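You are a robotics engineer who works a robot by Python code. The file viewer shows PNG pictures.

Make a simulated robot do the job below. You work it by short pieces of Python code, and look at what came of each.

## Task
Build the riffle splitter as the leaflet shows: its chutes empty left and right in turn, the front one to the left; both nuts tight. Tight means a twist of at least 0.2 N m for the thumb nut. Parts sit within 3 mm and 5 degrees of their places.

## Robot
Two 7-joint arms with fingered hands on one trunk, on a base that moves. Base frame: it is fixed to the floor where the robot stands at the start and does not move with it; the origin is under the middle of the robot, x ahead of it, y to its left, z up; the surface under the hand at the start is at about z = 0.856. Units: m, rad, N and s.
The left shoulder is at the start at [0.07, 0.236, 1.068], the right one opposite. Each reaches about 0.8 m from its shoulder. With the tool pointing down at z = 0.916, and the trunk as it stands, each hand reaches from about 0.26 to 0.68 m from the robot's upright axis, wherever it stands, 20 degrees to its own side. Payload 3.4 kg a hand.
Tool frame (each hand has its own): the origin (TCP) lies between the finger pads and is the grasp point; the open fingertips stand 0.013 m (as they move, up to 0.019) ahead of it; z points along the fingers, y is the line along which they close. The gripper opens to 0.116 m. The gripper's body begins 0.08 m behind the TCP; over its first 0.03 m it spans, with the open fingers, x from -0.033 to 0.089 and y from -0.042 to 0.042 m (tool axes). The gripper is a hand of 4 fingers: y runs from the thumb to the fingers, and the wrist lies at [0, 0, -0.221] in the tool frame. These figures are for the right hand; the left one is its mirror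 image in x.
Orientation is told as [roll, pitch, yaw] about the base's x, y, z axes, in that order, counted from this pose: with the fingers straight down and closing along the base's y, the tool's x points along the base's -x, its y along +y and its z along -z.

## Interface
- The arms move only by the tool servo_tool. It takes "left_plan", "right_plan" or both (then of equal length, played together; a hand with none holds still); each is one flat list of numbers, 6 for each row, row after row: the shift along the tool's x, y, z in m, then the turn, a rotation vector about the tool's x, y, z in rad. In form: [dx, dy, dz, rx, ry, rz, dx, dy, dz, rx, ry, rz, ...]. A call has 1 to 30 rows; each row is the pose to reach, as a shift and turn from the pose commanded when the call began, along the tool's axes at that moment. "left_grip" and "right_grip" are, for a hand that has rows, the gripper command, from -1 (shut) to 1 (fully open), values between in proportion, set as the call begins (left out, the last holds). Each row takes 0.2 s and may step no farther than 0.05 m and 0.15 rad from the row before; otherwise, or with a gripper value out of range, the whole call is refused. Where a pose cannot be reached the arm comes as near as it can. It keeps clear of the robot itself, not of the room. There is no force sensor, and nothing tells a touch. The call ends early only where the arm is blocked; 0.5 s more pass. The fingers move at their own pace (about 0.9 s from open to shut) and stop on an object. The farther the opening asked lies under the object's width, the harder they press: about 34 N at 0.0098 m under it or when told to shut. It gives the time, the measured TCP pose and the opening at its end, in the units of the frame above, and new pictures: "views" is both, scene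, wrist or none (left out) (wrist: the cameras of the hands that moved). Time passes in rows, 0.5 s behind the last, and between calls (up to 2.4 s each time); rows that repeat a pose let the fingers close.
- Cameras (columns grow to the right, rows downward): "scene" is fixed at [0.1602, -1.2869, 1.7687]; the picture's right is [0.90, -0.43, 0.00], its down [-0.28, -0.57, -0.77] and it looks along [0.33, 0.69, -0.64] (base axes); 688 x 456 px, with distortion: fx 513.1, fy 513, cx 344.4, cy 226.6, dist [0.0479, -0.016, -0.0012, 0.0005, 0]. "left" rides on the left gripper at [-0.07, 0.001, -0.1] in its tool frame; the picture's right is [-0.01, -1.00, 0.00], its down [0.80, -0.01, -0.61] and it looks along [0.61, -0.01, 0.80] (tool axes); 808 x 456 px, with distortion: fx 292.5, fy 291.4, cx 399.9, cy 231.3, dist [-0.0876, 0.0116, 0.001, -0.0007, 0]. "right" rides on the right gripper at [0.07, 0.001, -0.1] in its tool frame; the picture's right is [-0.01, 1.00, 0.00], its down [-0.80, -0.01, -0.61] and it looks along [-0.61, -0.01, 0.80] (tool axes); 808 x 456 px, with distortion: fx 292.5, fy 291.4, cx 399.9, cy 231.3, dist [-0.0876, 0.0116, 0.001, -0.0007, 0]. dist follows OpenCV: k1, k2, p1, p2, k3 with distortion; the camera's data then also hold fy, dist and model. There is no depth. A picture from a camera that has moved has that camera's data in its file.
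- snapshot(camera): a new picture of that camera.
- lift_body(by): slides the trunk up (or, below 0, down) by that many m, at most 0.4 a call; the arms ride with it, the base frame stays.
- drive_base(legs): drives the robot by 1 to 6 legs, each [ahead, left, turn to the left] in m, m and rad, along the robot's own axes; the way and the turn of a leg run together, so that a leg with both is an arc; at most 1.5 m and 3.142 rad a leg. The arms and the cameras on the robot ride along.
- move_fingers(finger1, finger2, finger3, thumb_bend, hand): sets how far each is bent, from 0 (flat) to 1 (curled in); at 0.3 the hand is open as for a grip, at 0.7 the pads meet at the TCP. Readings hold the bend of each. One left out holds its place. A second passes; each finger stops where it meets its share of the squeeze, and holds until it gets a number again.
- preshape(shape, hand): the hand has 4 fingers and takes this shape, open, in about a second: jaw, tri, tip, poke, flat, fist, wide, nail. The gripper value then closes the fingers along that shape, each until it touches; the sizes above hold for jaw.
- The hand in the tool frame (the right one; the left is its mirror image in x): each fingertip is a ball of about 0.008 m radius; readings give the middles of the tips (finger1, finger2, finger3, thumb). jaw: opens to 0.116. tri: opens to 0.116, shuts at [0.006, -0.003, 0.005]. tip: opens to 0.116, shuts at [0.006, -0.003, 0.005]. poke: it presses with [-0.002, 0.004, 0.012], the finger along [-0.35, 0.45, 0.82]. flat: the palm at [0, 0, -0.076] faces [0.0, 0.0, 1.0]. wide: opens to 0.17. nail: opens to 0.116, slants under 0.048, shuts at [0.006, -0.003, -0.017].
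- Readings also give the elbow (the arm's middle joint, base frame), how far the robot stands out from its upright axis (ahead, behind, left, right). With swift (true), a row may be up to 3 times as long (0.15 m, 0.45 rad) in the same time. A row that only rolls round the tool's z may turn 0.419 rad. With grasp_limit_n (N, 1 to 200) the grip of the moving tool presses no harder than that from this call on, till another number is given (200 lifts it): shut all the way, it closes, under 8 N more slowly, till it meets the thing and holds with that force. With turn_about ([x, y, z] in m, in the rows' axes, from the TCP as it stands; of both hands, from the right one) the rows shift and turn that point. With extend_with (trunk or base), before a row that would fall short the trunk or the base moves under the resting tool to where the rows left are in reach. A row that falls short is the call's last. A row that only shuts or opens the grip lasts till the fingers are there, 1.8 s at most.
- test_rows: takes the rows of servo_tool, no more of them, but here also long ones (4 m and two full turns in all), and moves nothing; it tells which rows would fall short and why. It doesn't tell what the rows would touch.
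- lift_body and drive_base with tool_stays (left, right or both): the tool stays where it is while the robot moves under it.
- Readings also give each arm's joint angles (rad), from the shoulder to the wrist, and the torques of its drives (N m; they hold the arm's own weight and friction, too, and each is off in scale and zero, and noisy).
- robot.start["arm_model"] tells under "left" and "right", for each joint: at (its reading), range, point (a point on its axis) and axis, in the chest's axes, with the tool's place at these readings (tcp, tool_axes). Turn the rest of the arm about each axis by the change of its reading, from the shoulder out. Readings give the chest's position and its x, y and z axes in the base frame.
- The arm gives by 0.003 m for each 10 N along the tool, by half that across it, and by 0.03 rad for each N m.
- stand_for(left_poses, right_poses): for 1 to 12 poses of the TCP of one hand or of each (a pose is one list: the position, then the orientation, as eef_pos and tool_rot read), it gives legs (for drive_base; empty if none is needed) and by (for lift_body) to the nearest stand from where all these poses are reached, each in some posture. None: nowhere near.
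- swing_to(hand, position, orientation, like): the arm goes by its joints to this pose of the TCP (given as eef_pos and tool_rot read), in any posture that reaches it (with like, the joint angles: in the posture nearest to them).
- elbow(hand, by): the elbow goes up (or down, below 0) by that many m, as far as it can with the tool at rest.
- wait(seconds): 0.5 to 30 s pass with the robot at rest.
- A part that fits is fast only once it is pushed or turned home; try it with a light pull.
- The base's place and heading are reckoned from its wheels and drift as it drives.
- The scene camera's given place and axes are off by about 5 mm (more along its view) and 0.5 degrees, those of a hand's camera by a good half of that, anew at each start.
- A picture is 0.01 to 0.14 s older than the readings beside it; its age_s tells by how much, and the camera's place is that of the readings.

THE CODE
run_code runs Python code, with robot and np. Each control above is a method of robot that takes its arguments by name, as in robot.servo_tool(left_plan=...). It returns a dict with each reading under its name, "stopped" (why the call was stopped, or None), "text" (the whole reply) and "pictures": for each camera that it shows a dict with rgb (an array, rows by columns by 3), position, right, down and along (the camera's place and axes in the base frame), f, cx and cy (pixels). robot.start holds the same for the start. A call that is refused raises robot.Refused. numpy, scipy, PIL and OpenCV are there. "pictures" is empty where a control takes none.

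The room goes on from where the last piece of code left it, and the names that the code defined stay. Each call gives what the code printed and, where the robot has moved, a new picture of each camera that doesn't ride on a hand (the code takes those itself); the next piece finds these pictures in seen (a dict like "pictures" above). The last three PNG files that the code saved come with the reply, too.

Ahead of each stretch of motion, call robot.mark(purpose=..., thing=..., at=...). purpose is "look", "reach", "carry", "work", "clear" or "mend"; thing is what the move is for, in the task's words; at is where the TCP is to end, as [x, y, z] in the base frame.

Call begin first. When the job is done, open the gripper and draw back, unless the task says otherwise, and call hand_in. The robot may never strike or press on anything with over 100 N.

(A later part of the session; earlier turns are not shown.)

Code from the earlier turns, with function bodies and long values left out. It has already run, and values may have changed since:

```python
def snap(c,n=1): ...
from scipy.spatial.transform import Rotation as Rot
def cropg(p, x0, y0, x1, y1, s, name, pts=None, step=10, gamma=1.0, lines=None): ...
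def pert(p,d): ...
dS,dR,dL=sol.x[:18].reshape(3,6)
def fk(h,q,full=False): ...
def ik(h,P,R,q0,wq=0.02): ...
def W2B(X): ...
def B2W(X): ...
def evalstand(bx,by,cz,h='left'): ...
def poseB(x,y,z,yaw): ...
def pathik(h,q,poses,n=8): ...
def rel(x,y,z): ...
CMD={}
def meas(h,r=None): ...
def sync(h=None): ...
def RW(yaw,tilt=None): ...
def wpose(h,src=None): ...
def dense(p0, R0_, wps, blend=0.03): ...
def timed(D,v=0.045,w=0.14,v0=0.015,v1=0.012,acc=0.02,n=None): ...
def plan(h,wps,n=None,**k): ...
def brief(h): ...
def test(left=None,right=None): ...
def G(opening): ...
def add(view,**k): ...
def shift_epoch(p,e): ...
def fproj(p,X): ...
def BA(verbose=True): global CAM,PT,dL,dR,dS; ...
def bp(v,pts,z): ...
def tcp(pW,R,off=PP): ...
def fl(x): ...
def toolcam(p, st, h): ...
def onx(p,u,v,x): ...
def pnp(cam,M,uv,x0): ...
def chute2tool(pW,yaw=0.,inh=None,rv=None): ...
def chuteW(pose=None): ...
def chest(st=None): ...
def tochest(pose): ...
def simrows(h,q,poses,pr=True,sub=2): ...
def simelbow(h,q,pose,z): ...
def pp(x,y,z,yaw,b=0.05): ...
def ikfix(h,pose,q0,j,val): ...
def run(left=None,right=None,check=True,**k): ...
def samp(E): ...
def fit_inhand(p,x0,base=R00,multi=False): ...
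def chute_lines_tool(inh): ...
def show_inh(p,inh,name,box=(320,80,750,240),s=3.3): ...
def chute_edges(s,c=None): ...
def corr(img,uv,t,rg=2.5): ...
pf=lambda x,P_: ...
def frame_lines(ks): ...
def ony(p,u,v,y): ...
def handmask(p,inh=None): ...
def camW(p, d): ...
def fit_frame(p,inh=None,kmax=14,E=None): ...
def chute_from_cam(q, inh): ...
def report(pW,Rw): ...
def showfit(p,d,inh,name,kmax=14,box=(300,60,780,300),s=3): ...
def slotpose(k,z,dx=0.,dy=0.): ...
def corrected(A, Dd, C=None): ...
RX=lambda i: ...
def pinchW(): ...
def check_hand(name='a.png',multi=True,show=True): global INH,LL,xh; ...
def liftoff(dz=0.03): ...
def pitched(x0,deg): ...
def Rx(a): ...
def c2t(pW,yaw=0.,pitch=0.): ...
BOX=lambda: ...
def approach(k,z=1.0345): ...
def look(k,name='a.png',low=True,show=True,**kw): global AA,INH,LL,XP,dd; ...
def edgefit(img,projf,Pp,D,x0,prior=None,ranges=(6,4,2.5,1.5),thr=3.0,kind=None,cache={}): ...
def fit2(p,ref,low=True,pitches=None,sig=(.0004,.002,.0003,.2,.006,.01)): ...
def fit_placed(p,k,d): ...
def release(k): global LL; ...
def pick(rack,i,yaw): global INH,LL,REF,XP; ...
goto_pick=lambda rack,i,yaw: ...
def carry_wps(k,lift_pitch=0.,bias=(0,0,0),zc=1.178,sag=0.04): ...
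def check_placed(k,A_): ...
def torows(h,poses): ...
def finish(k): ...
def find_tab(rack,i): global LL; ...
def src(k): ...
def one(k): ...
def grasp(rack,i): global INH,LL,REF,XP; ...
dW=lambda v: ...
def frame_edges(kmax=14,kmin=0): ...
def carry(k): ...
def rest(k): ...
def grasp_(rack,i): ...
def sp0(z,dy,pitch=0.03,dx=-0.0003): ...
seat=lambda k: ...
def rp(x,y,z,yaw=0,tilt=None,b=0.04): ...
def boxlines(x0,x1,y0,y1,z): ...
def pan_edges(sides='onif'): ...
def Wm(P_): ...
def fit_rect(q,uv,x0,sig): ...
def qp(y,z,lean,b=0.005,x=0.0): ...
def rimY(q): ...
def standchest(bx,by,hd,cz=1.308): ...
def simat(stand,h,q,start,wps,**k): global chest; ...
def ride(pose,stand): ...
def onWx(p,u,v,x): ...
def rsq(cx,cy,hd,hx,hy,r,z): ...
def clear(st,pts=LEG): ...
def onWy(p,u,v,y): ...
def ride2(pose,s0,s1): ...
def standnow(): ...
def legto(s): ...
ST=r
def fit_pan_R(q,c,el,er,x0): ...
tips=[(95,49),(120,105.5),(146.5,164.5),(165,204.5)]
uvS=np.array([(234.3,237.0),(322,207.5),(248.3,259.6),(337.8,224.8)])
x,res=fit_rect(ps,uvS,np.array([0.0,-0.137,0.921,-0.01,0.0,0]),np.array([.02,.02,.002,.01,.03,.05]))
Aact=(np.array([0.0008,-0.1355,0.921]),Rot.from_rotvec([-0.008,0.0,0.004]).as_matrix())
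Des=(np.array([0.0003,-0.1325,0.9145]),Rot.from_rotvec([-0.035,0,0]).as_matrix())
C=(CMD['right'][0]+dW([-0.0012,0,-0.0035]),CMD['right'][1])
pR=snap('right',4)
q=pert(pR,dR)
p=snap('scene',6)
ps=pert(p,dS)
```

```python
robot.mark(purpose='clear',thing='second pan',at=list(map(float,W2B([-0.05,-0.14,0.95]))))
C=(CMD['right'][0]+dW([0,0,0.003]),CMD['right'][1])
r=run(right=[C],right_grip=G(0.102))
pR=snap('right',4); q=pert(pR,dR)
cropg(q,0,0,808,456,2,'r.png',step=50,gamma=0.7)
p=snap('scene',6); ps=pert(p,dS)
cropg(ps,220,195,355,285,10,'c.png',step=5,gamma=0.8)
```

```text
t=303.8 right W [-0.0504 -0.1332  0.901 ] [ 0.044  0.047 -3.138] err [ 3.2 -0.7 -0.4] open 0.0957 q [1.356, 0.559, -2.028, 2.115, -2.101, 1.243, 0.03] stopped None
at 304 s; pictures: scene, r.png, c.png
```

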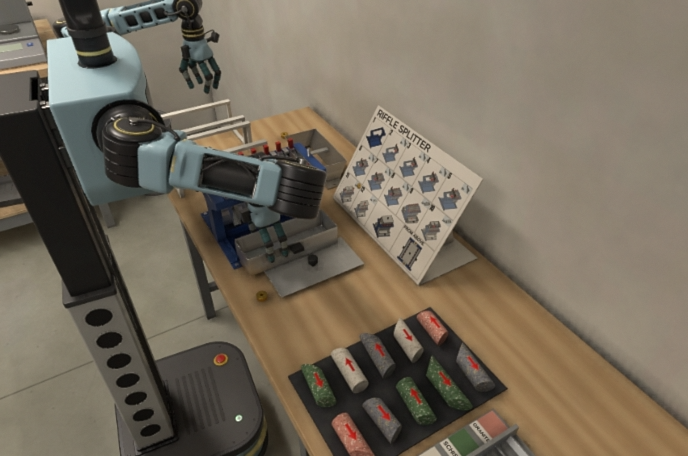

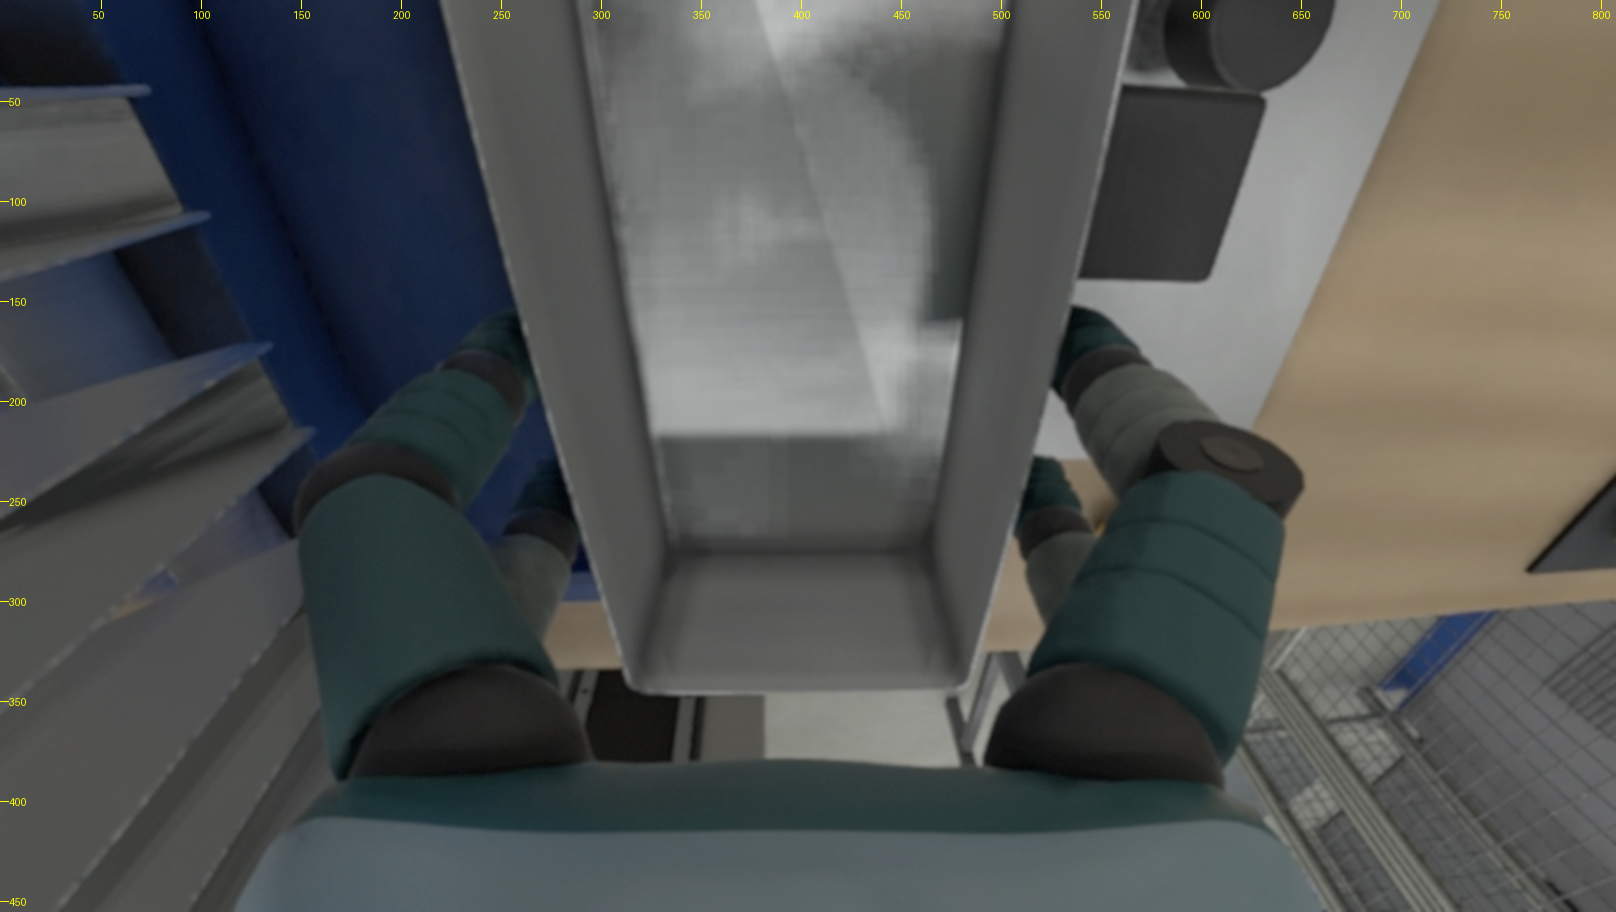

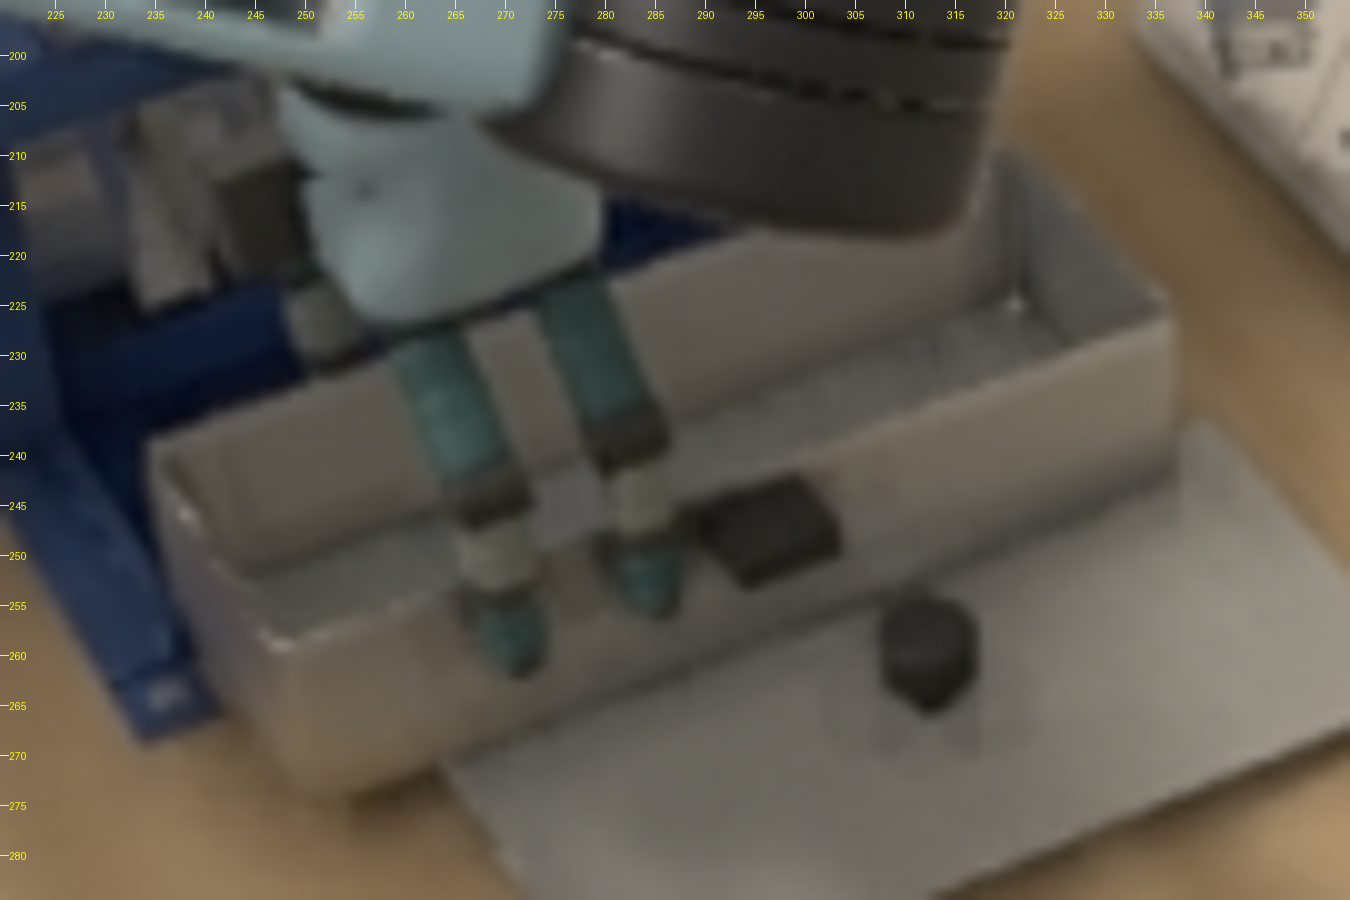

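```python
robot.mark(purpose='reach',thing='second pan',at=list(map(float,W2B([0,-0.175,0.895]))))
TL=[0.35,0,0]
wps=[rp(-0.053,-0.136,0.93,np.pi,b=0.008),rp(-0.045,-0.165,0.95,np.pi-0.1,[0.1,0,0],b=0.02),rp(-0.002,-0.18,0.955,np.pi/2,TL)]
pl=plan('right',wps,v0=0.01); print(len(pl)); simrows('right',ST['right_joint angles'],pl)
r=run(right=pl)
pR=snap('right',4); q=pert(pR,dR)
L=boxlines(-0.1265,0.1265,-0.11,0.11,0.864)+boxlines(-0.1505,0.1505,-0.078,0.078,1.027)
cropg(q,0,0,808,456,2,'r.png',step=50,gamma=0.7,lines=L)
p=snap('scene',6); ps=pert(p,dS)
cropg(ps,220,195,355,285,10,'c.png',step=5,gamma=0.8)
```

```text
14
[ 1.33  1.02 -1.8   2.1  -1.7   0.97  0.95] maxerr 0.0 0.0 elbow [ 0.23 -0.45 -0.05]
t=307.3 right W [ 0.0001 -0.182   0.9545] [-0.    -0.351  1.565] err [ 2.1 -2.  -0.5] open 0.1016 q [1.351, 1.026, -1.81, 2.105, -1.688, 0.972, 0.949] stopped None
at 307 s; pictures: scene, r.png, c.png
```

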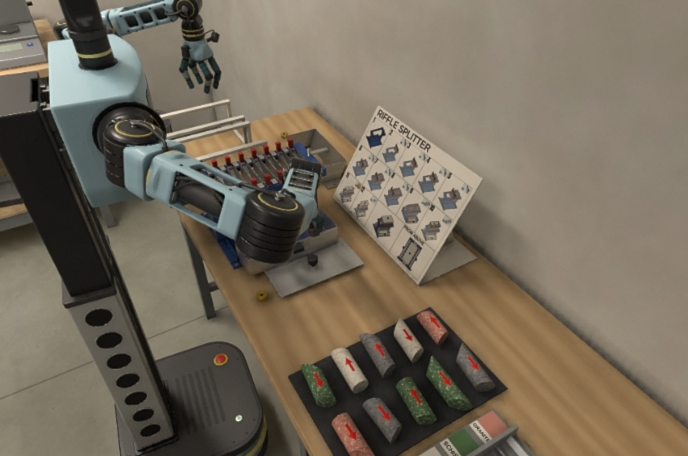

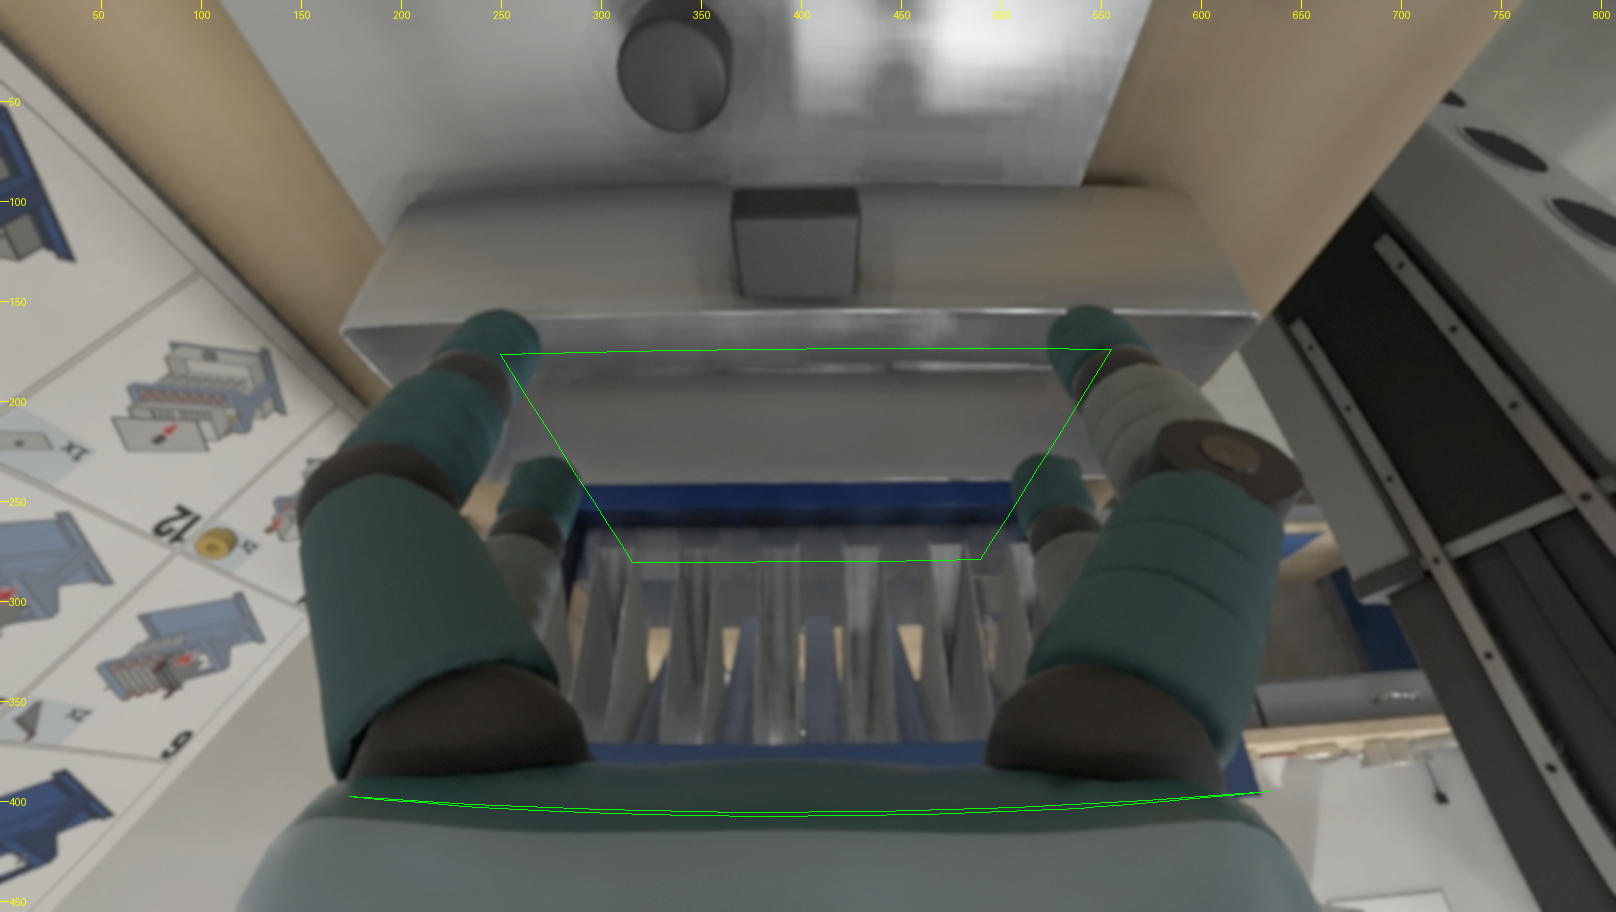

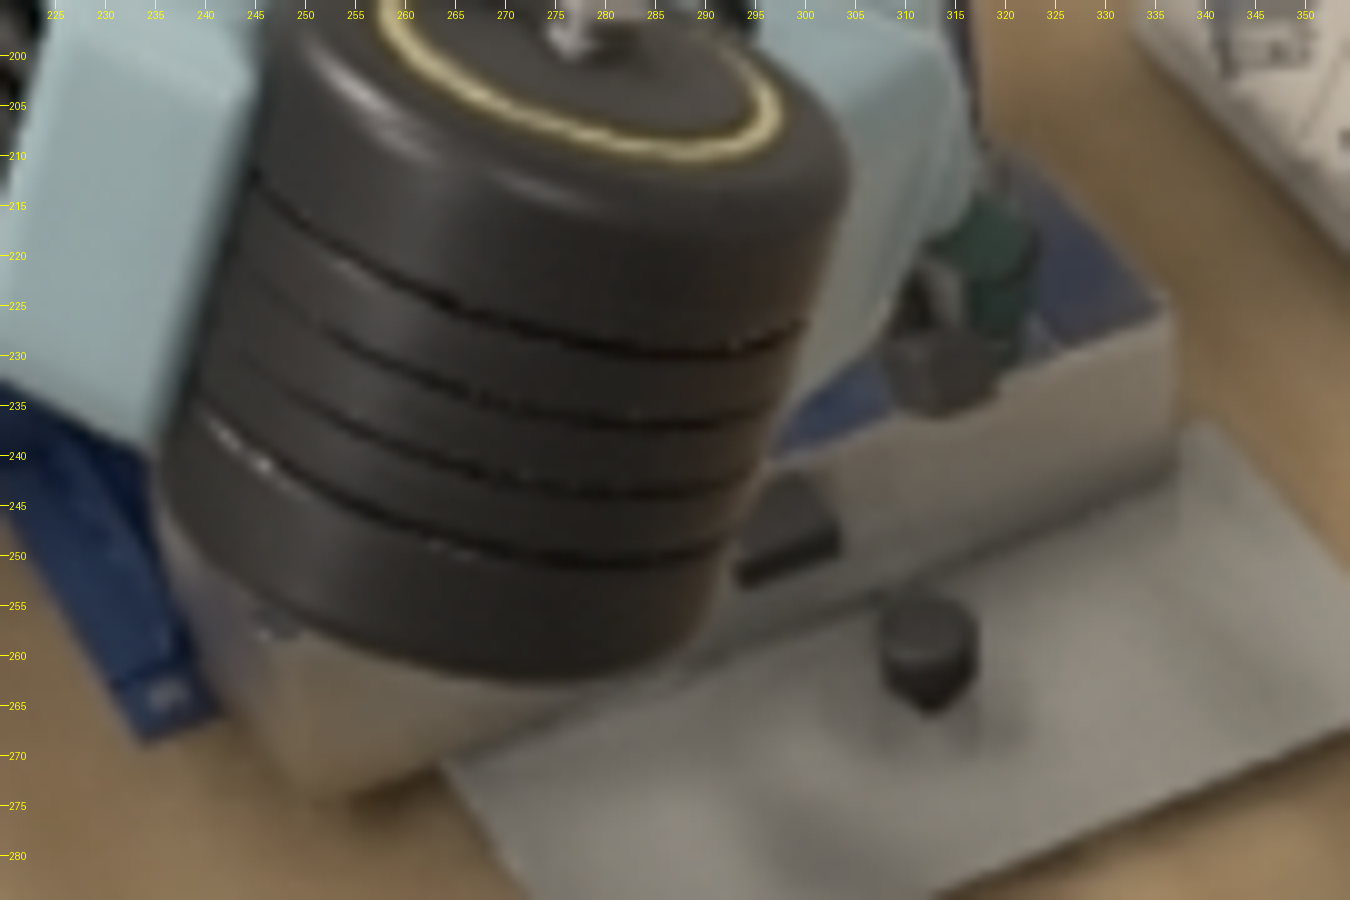

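```python
cropg(q,150,80,260,250,6,'r.png',step=10,gamma=0.8)
cropg(q,540,80,650,260,6,'r2.png',step=10,gamma=0.8)
cropg(q,280,230,530,300,6,'r3.png',step=10,gamma=0.7)
for z in(0.915,0.917,0.919): print(z,bp(q,[(169.5,164),(630,157.5)],z).round(4).tolist(), bp(q,[(300,242),(500,240)],z-0.004).round(4).tolist())
print(bp(q,[(365,107),(429.5,107)],0.912))
```

```text
0.915 [[0.1299, -0.1759, 0.915], [-0.1249, -0.1778, 0.915]] [[0.0832, -0.082, 0.911], [-0.0783, -0.0829, 0.911]]
0.917 [[0.1277, -0.1778, 0.917], [-0.1227, -0.1796, 0.917]] [[0.0818, -0.0854, 0.913], [-0.077, -0.0863, 0.913]]
0.919 [[0.1254, -0.1797, 0.919], [-0.1206, -0.1815, 0.919]] [[0.0805, -0.0888, 0.915], [-0.0757, -0.0897, 0.915]]
[[ 0.0168 -0.2046  0.912 ]
 [-0.0124 -0.2043  0.912 ]]
at 307 s; pictures: r.png, r2.png, r3.png
```

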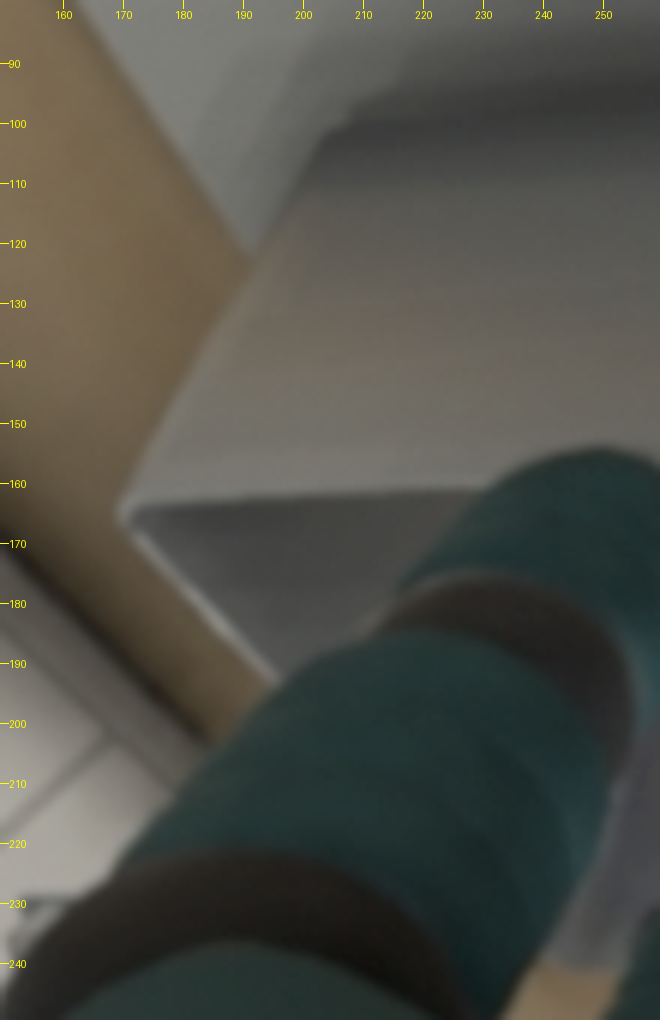

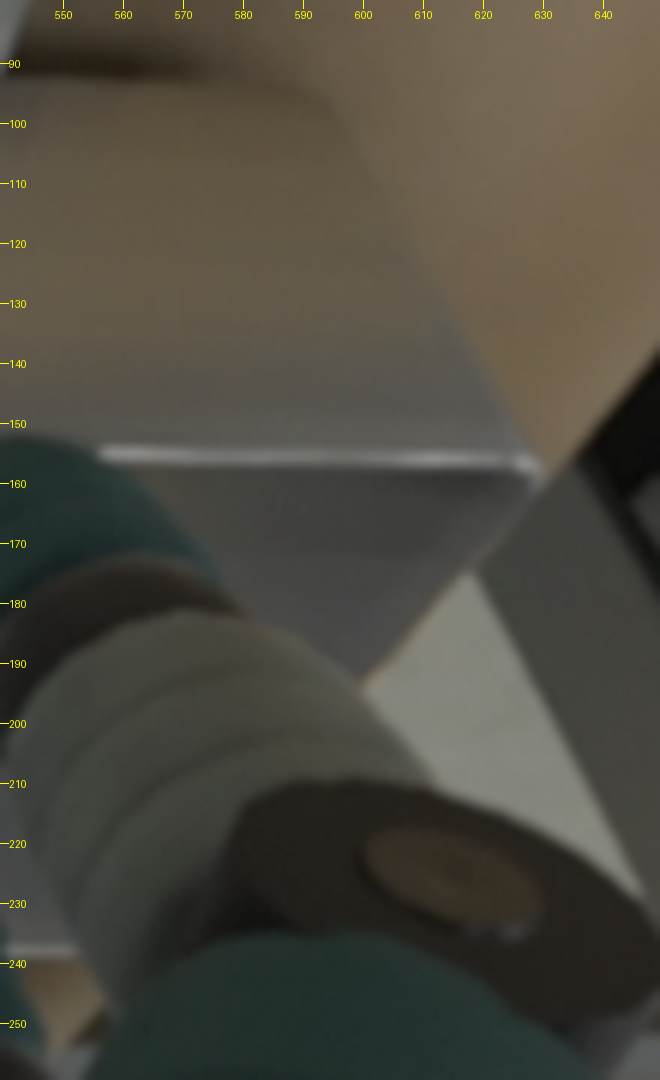

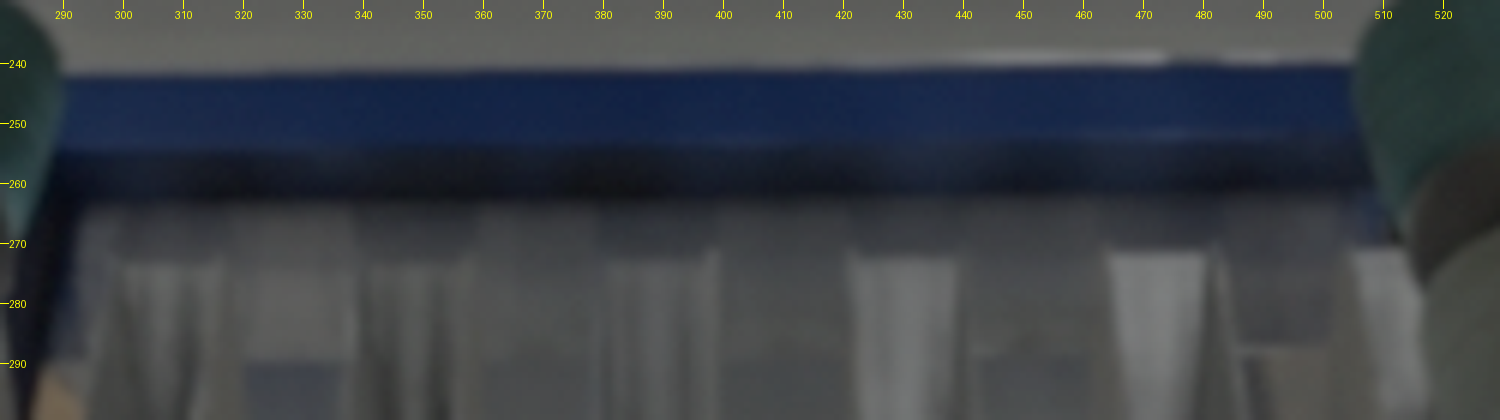

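```python
T=np.array([B2W(ony(q,u,v,0)) for u,v in [(308,273)]]) if False else None
tips=[(308,273),(348.5,273),(389.5,272.5),(430.5,272),(472,271.3)]
for y in(-0.04,-0.045,-0.05):
    print(y,np.array([onWy(q,u,v,y) for u,v in tips])[:,[0,2]].round(4).tolist())
print('frame corner',onWy(q,630,397,-0.075))
```

```text
-0.04 [[0.087, 0.9195], [0.0495, 0.9196], [0.0121, 0.9192], [-0.0251, 0.919], [-0.0631, 0.9188]]
-0.045 [[0.0852, 0.9218], [0.0485, 0.9218], [0.0119, 0.9215], [-0.0246, 0.9213], [-0.0618, 0.921]]
-0.05 [[0.0835, 0.924], [0.0475, 0.9241], [0.0117, 0.9237], [-0.0241, 0.9235], [-0.0605, 0.9233]]
frame corner [-0.1491 -0.075   1.0278]
at 307 s; pictures: none, as the robot has not moved
```

```python
r=run(right=plan('right',[rp(0.0002,-0.176,0.935,np.pi/2+0.005,TL,b=0.01),rp(0.0002,-0.175,0.897,np.pi/2+0.005,TL)],v=0.02,v0=0.008,v1=0.008),right_grip=G(0.043))
pR=snap('right',2); q=pert(pR,dR)
cropg(q,0,0,808,456,2,'r.png',step=50,gamma=0.7)
```

```text
t=308.6 right W [ 0.0026 -0.176   0.8964] [ 0.001 -0.349  1.57 ] err [ 2.4 -1.  -0.6] open 0.041 q [1.234, 0.935, -1.85, 1.974, -1.778, 0.867, 0.934] stopped None
at 309 s; pictures: scene, r.png
```

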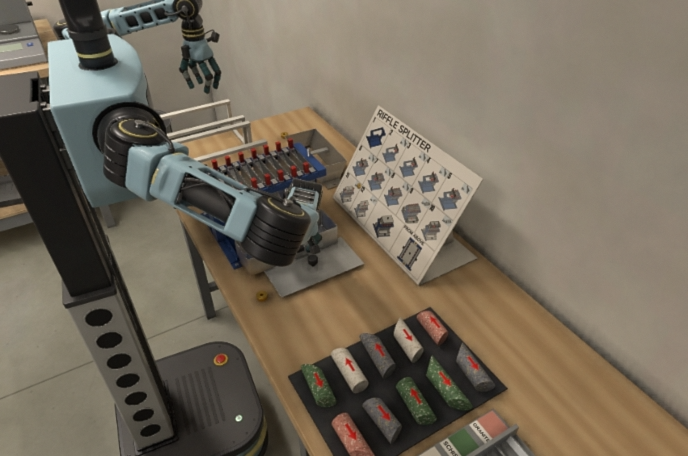

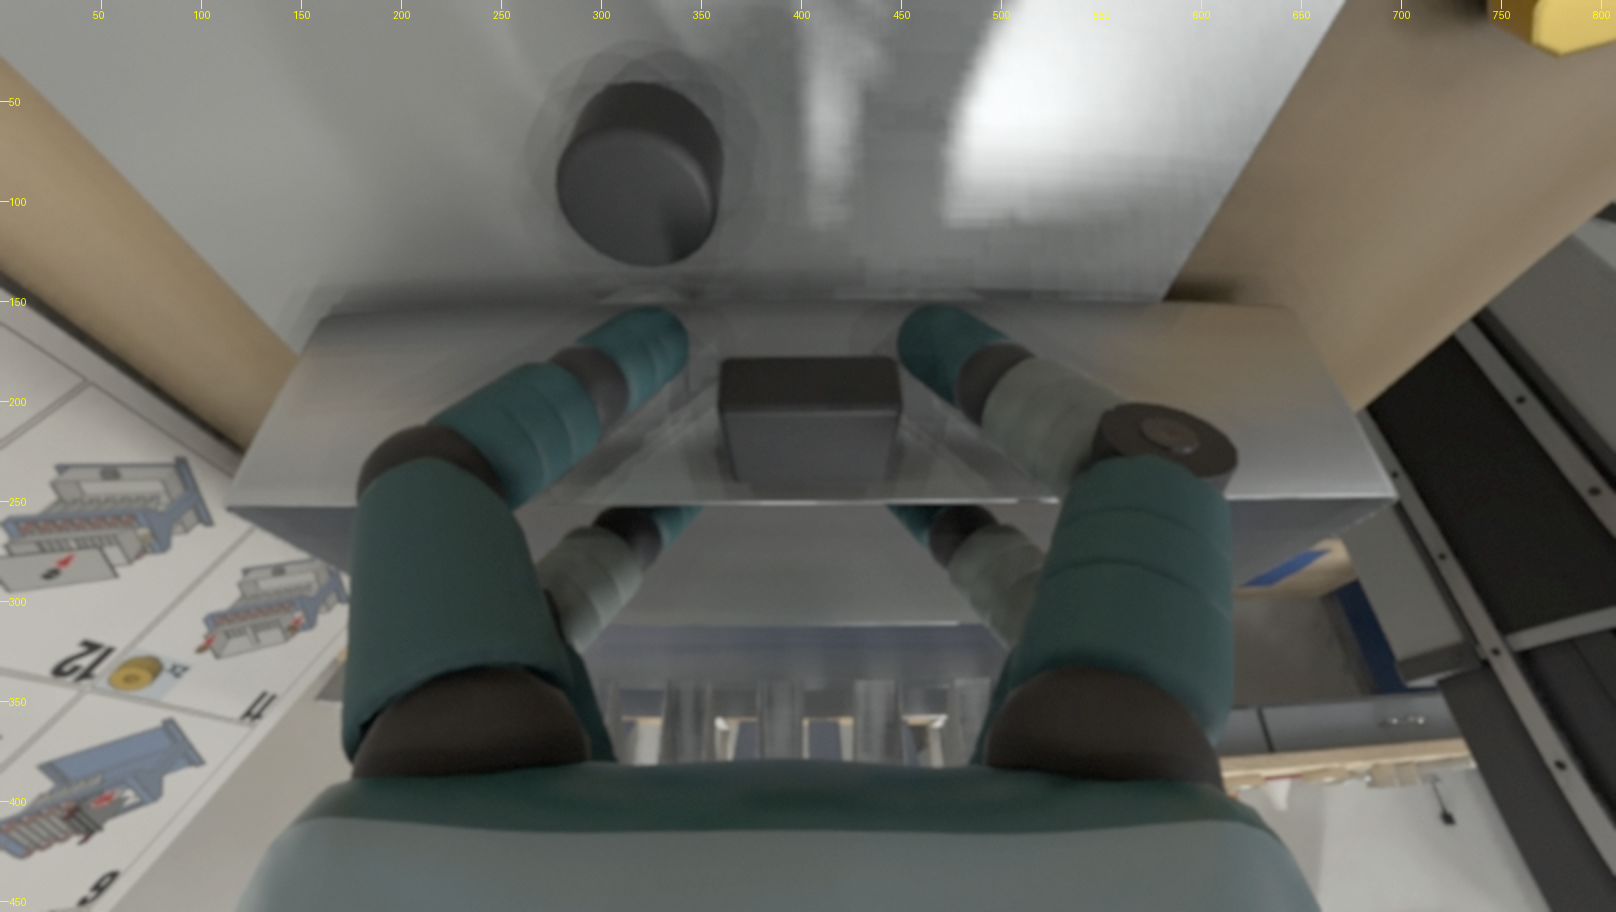

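```python
robot.mark(purpose='work',thing='second pan',at=list(map(float,W2B([0.002,-0.092,0.896]))))
r=run(right=plan('right',[rp(0.0002,-0.093,0.897,np.pi/2+0.005,TL)],v=0.014,v0=0.005,v1=0.004,acc=0.004))
print(ST['right_joint torques'])
pR=snap('right',3); q=pert(pR,dR)
L=boxlines(-0.1225,0.1275,-0.098,-0.0075,0.912)
cropg(q,0,0,808,456,2,'r.png',step=50,gamma=0.7,lines=L)
p=snap('scene',6); ps=pert(p,dS)
cropg(ps,200,175,355,285,9,'c.png',step=5,gamma=0.8,lines=boxlines(-0.125,0.125,-0.101,-0.0105,0.912)+boxlines(-0.125,0.125,-0.101,-0.0105,0.858))
```

```text
t=310.7 right W [ 0.0015 -0.0944  0.8965] [ 0.    -0.348  1.57 ] err [ 1.3 -1.4 -0.5] open 0.0431 q [1.206, 0.684, -1.833, 1.922, -1.895, 0.901, 1.185] stopped None
[8.63, -0.65, 6.56, 2.9, 0.15, -0.49, 0.02]
at 311 s; pictures: scene, r.png, c.png
```

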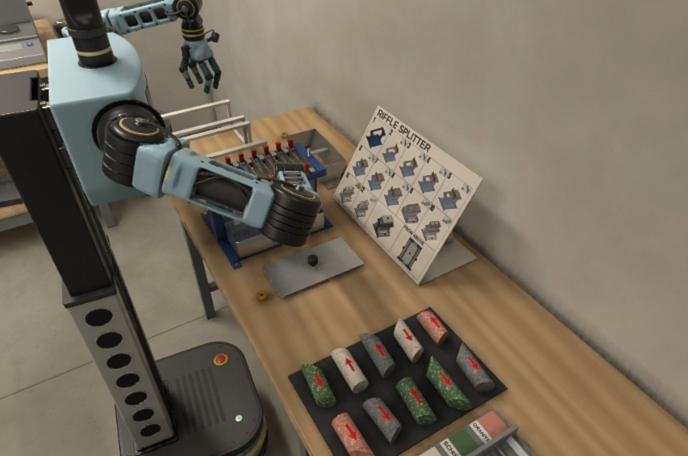

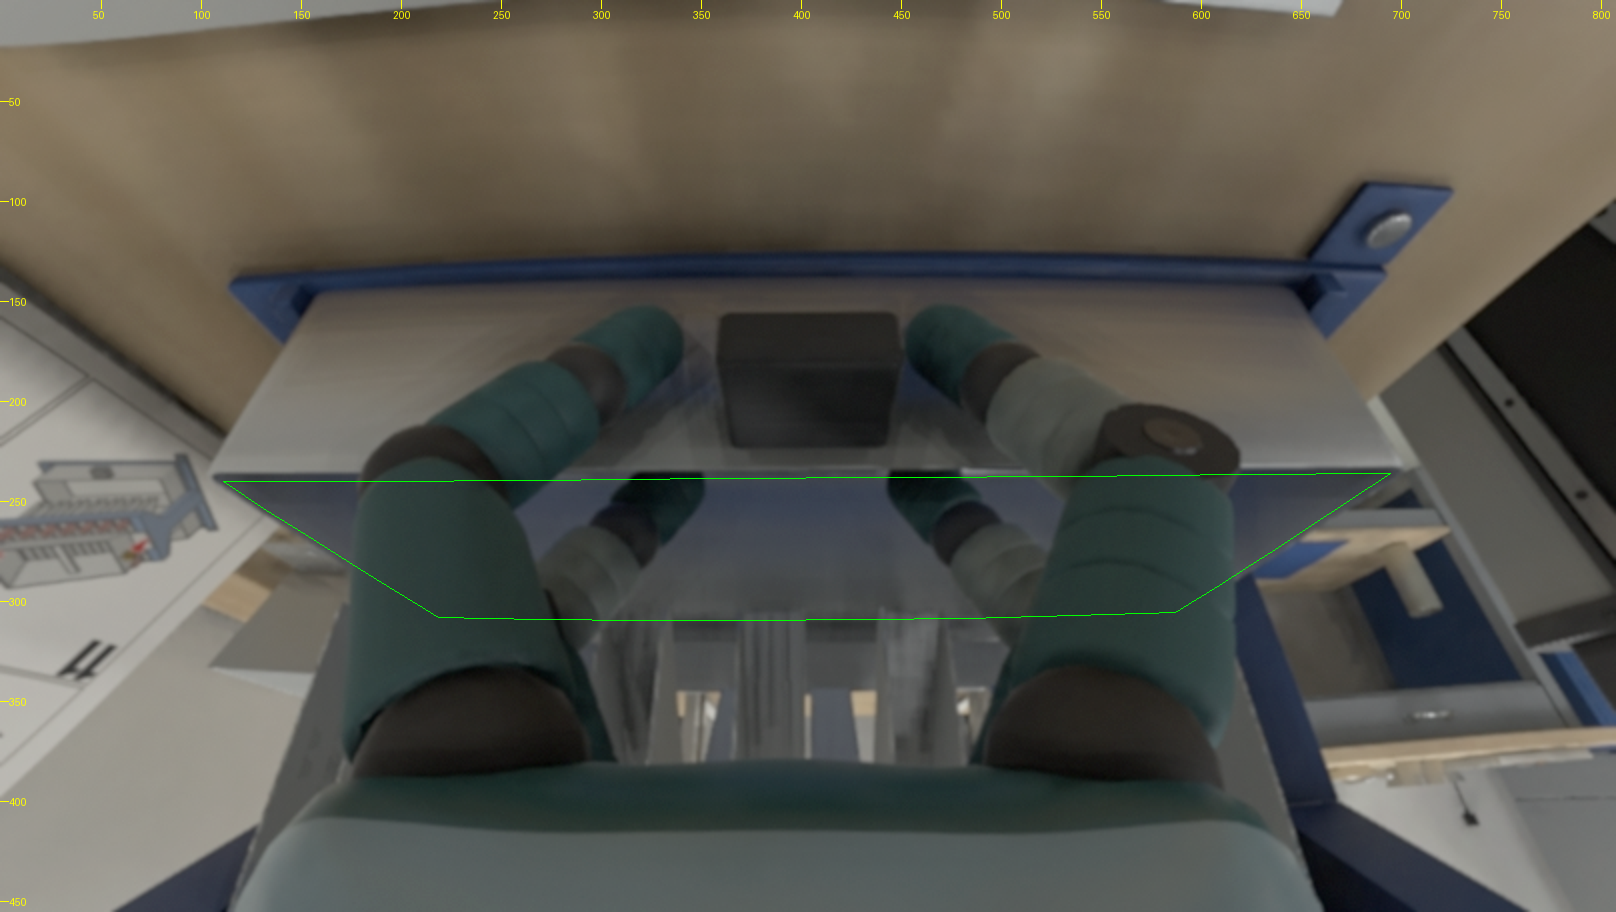

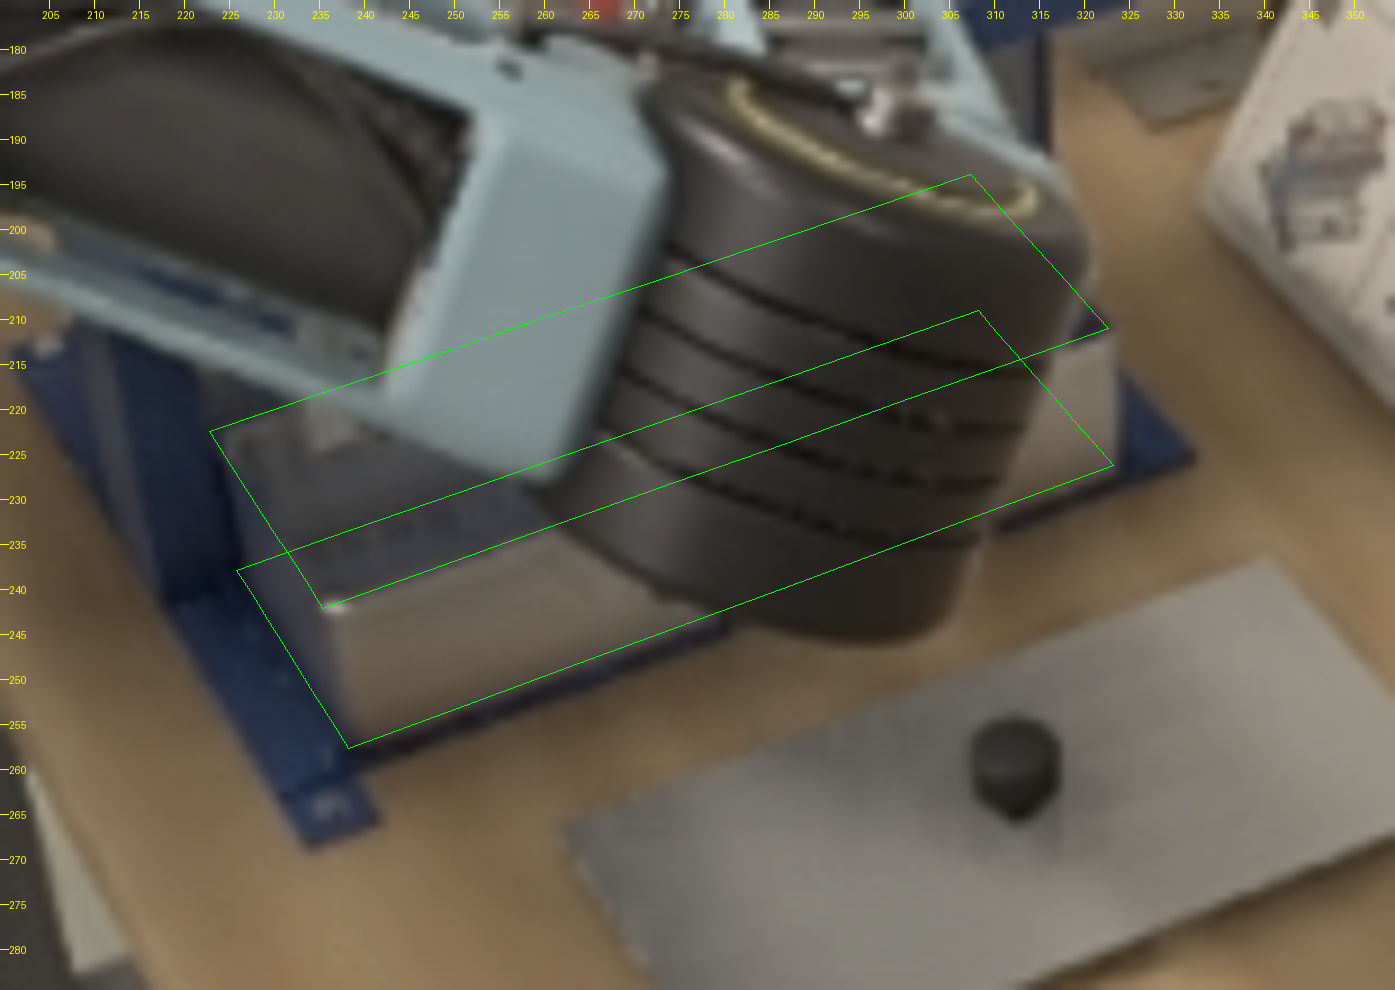

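```python
r=run(right=plan('right',[rp(0.0002,-0.087,0.897,np.pi/2+0.005,TL)],n=2))
print(ST['right_joint torques'])
pR=snap('right',3); q=pert(pR,dR)
print(bp(q,[(104.5,237),(707,233.5)],0.9135), bp(q,[(114,142),(692,135)],0.858))
cropg(q,0,0,808,456,2,'r.png',step=50,gamma=0.7)
```

```text
t=311.6 right W [ 0.0021 -0.0904  0.8961] [ 0.    -0.346  1.572] err [ 1.9 -3.4 -0.9] open 0.0419 q [1.204, 0.668, -1.829, 1.915, -1.899, 0.906, 1.194] stopped None
[8.97, -1.98, 7.0, 3.23, 0.62, -1.45, 0.13]
[[ 0.1252 -0.0982  0.9135]
 [-0.1281 -0.097   0.9135]] [[ 0.1497 -0.1025  0.858 ]
 [-0.1488 -0.104   0.858 ]]
at 312 s; pictures: scene, r.png
```

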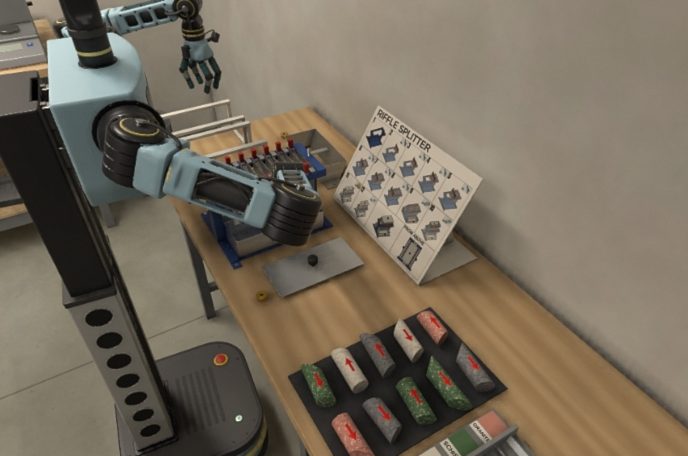

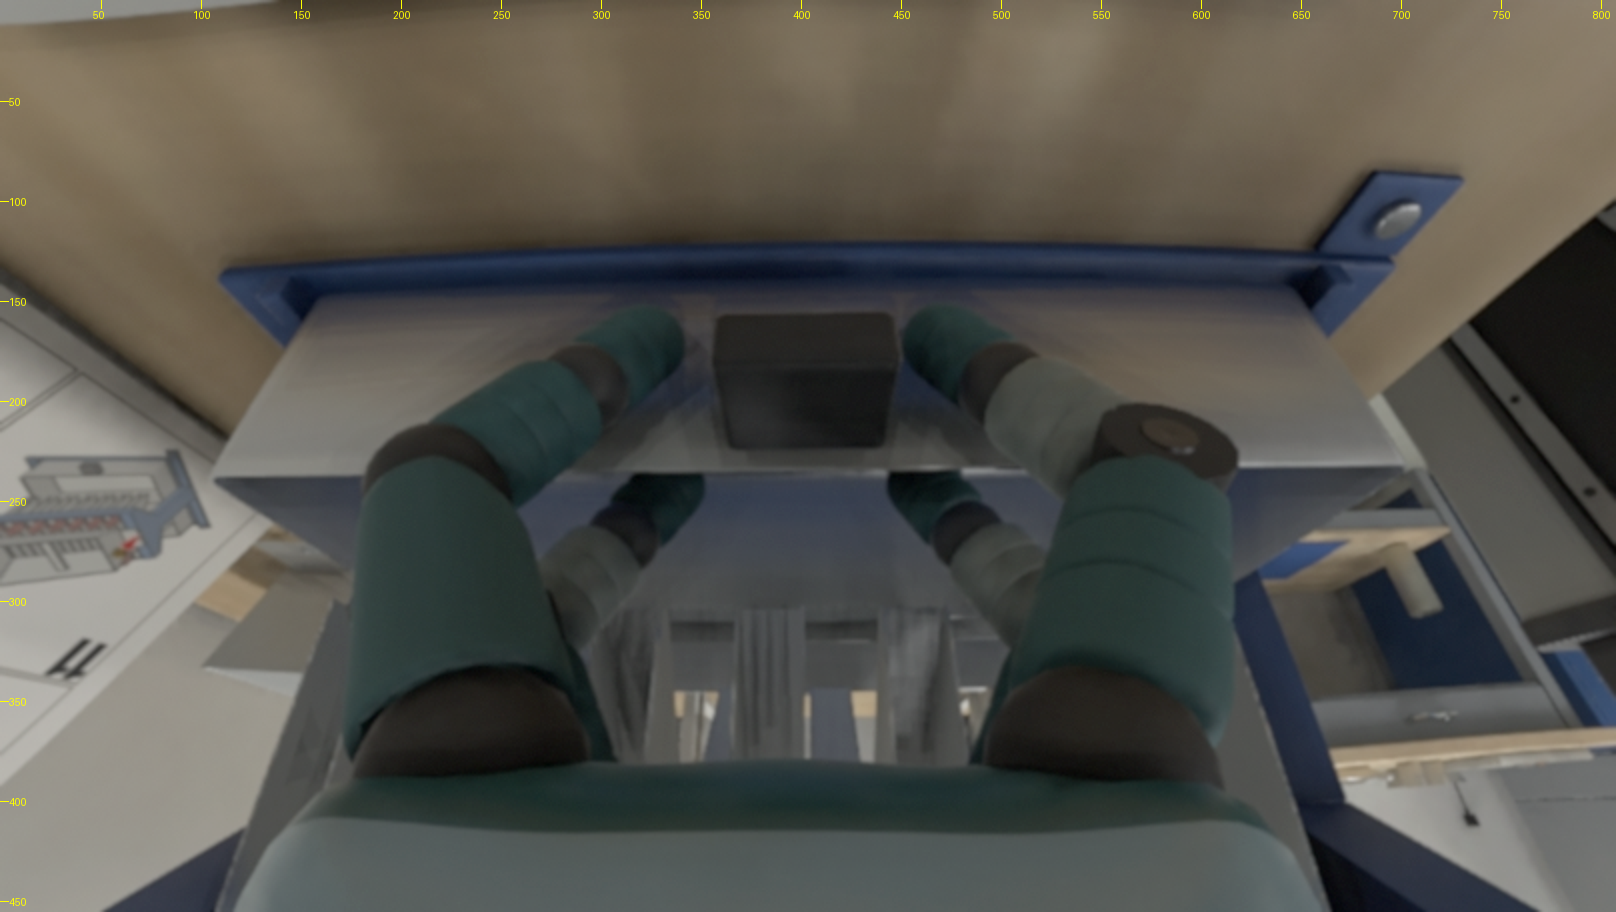

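```python
print('plate',bp(q,[(110,138),(400,123.5),(696,130.5)],0.858).round(4).tolist())
print('pan bottom',bp(q,[(170,147),(400,141),(640,143)],0.858).round(4).tolist())
print('pan rim',bp(q,[(107,239.5),(400,234.5),(703,233)],0.912).round(4).tolist(),bp(q,[(107,239.5),(703,233)],0.9145).round(4).tolist())
cropg(q,90,110,260,180,8,'r.png',step=10,gamma=0.7)
cropg(q,600,70,750,180,8,'r2.png',step=10,gamma=0.7)
```

```text
plate [[0.1498, -0.1052, 0.858], [0.0016, -0.1066, 0.858], [-0.1487, -0.1069, 0.858]]
pan bottom [[0.1207, -0.0971, 0.858], [0.0017, -0.0963, 0.858], [-0.123, -0.0973, 0.858]]
pan rim [[0.129, -0.0937, 0.912], [0.002, -0.0957, 0.912], [-0.1289, -0.095, 0.912]] [[0.1238, -0.0978, 0.9145], [-0.1235, -0.099, 0.9145]]
at 312 s; pictures: r.png, r2.png
```

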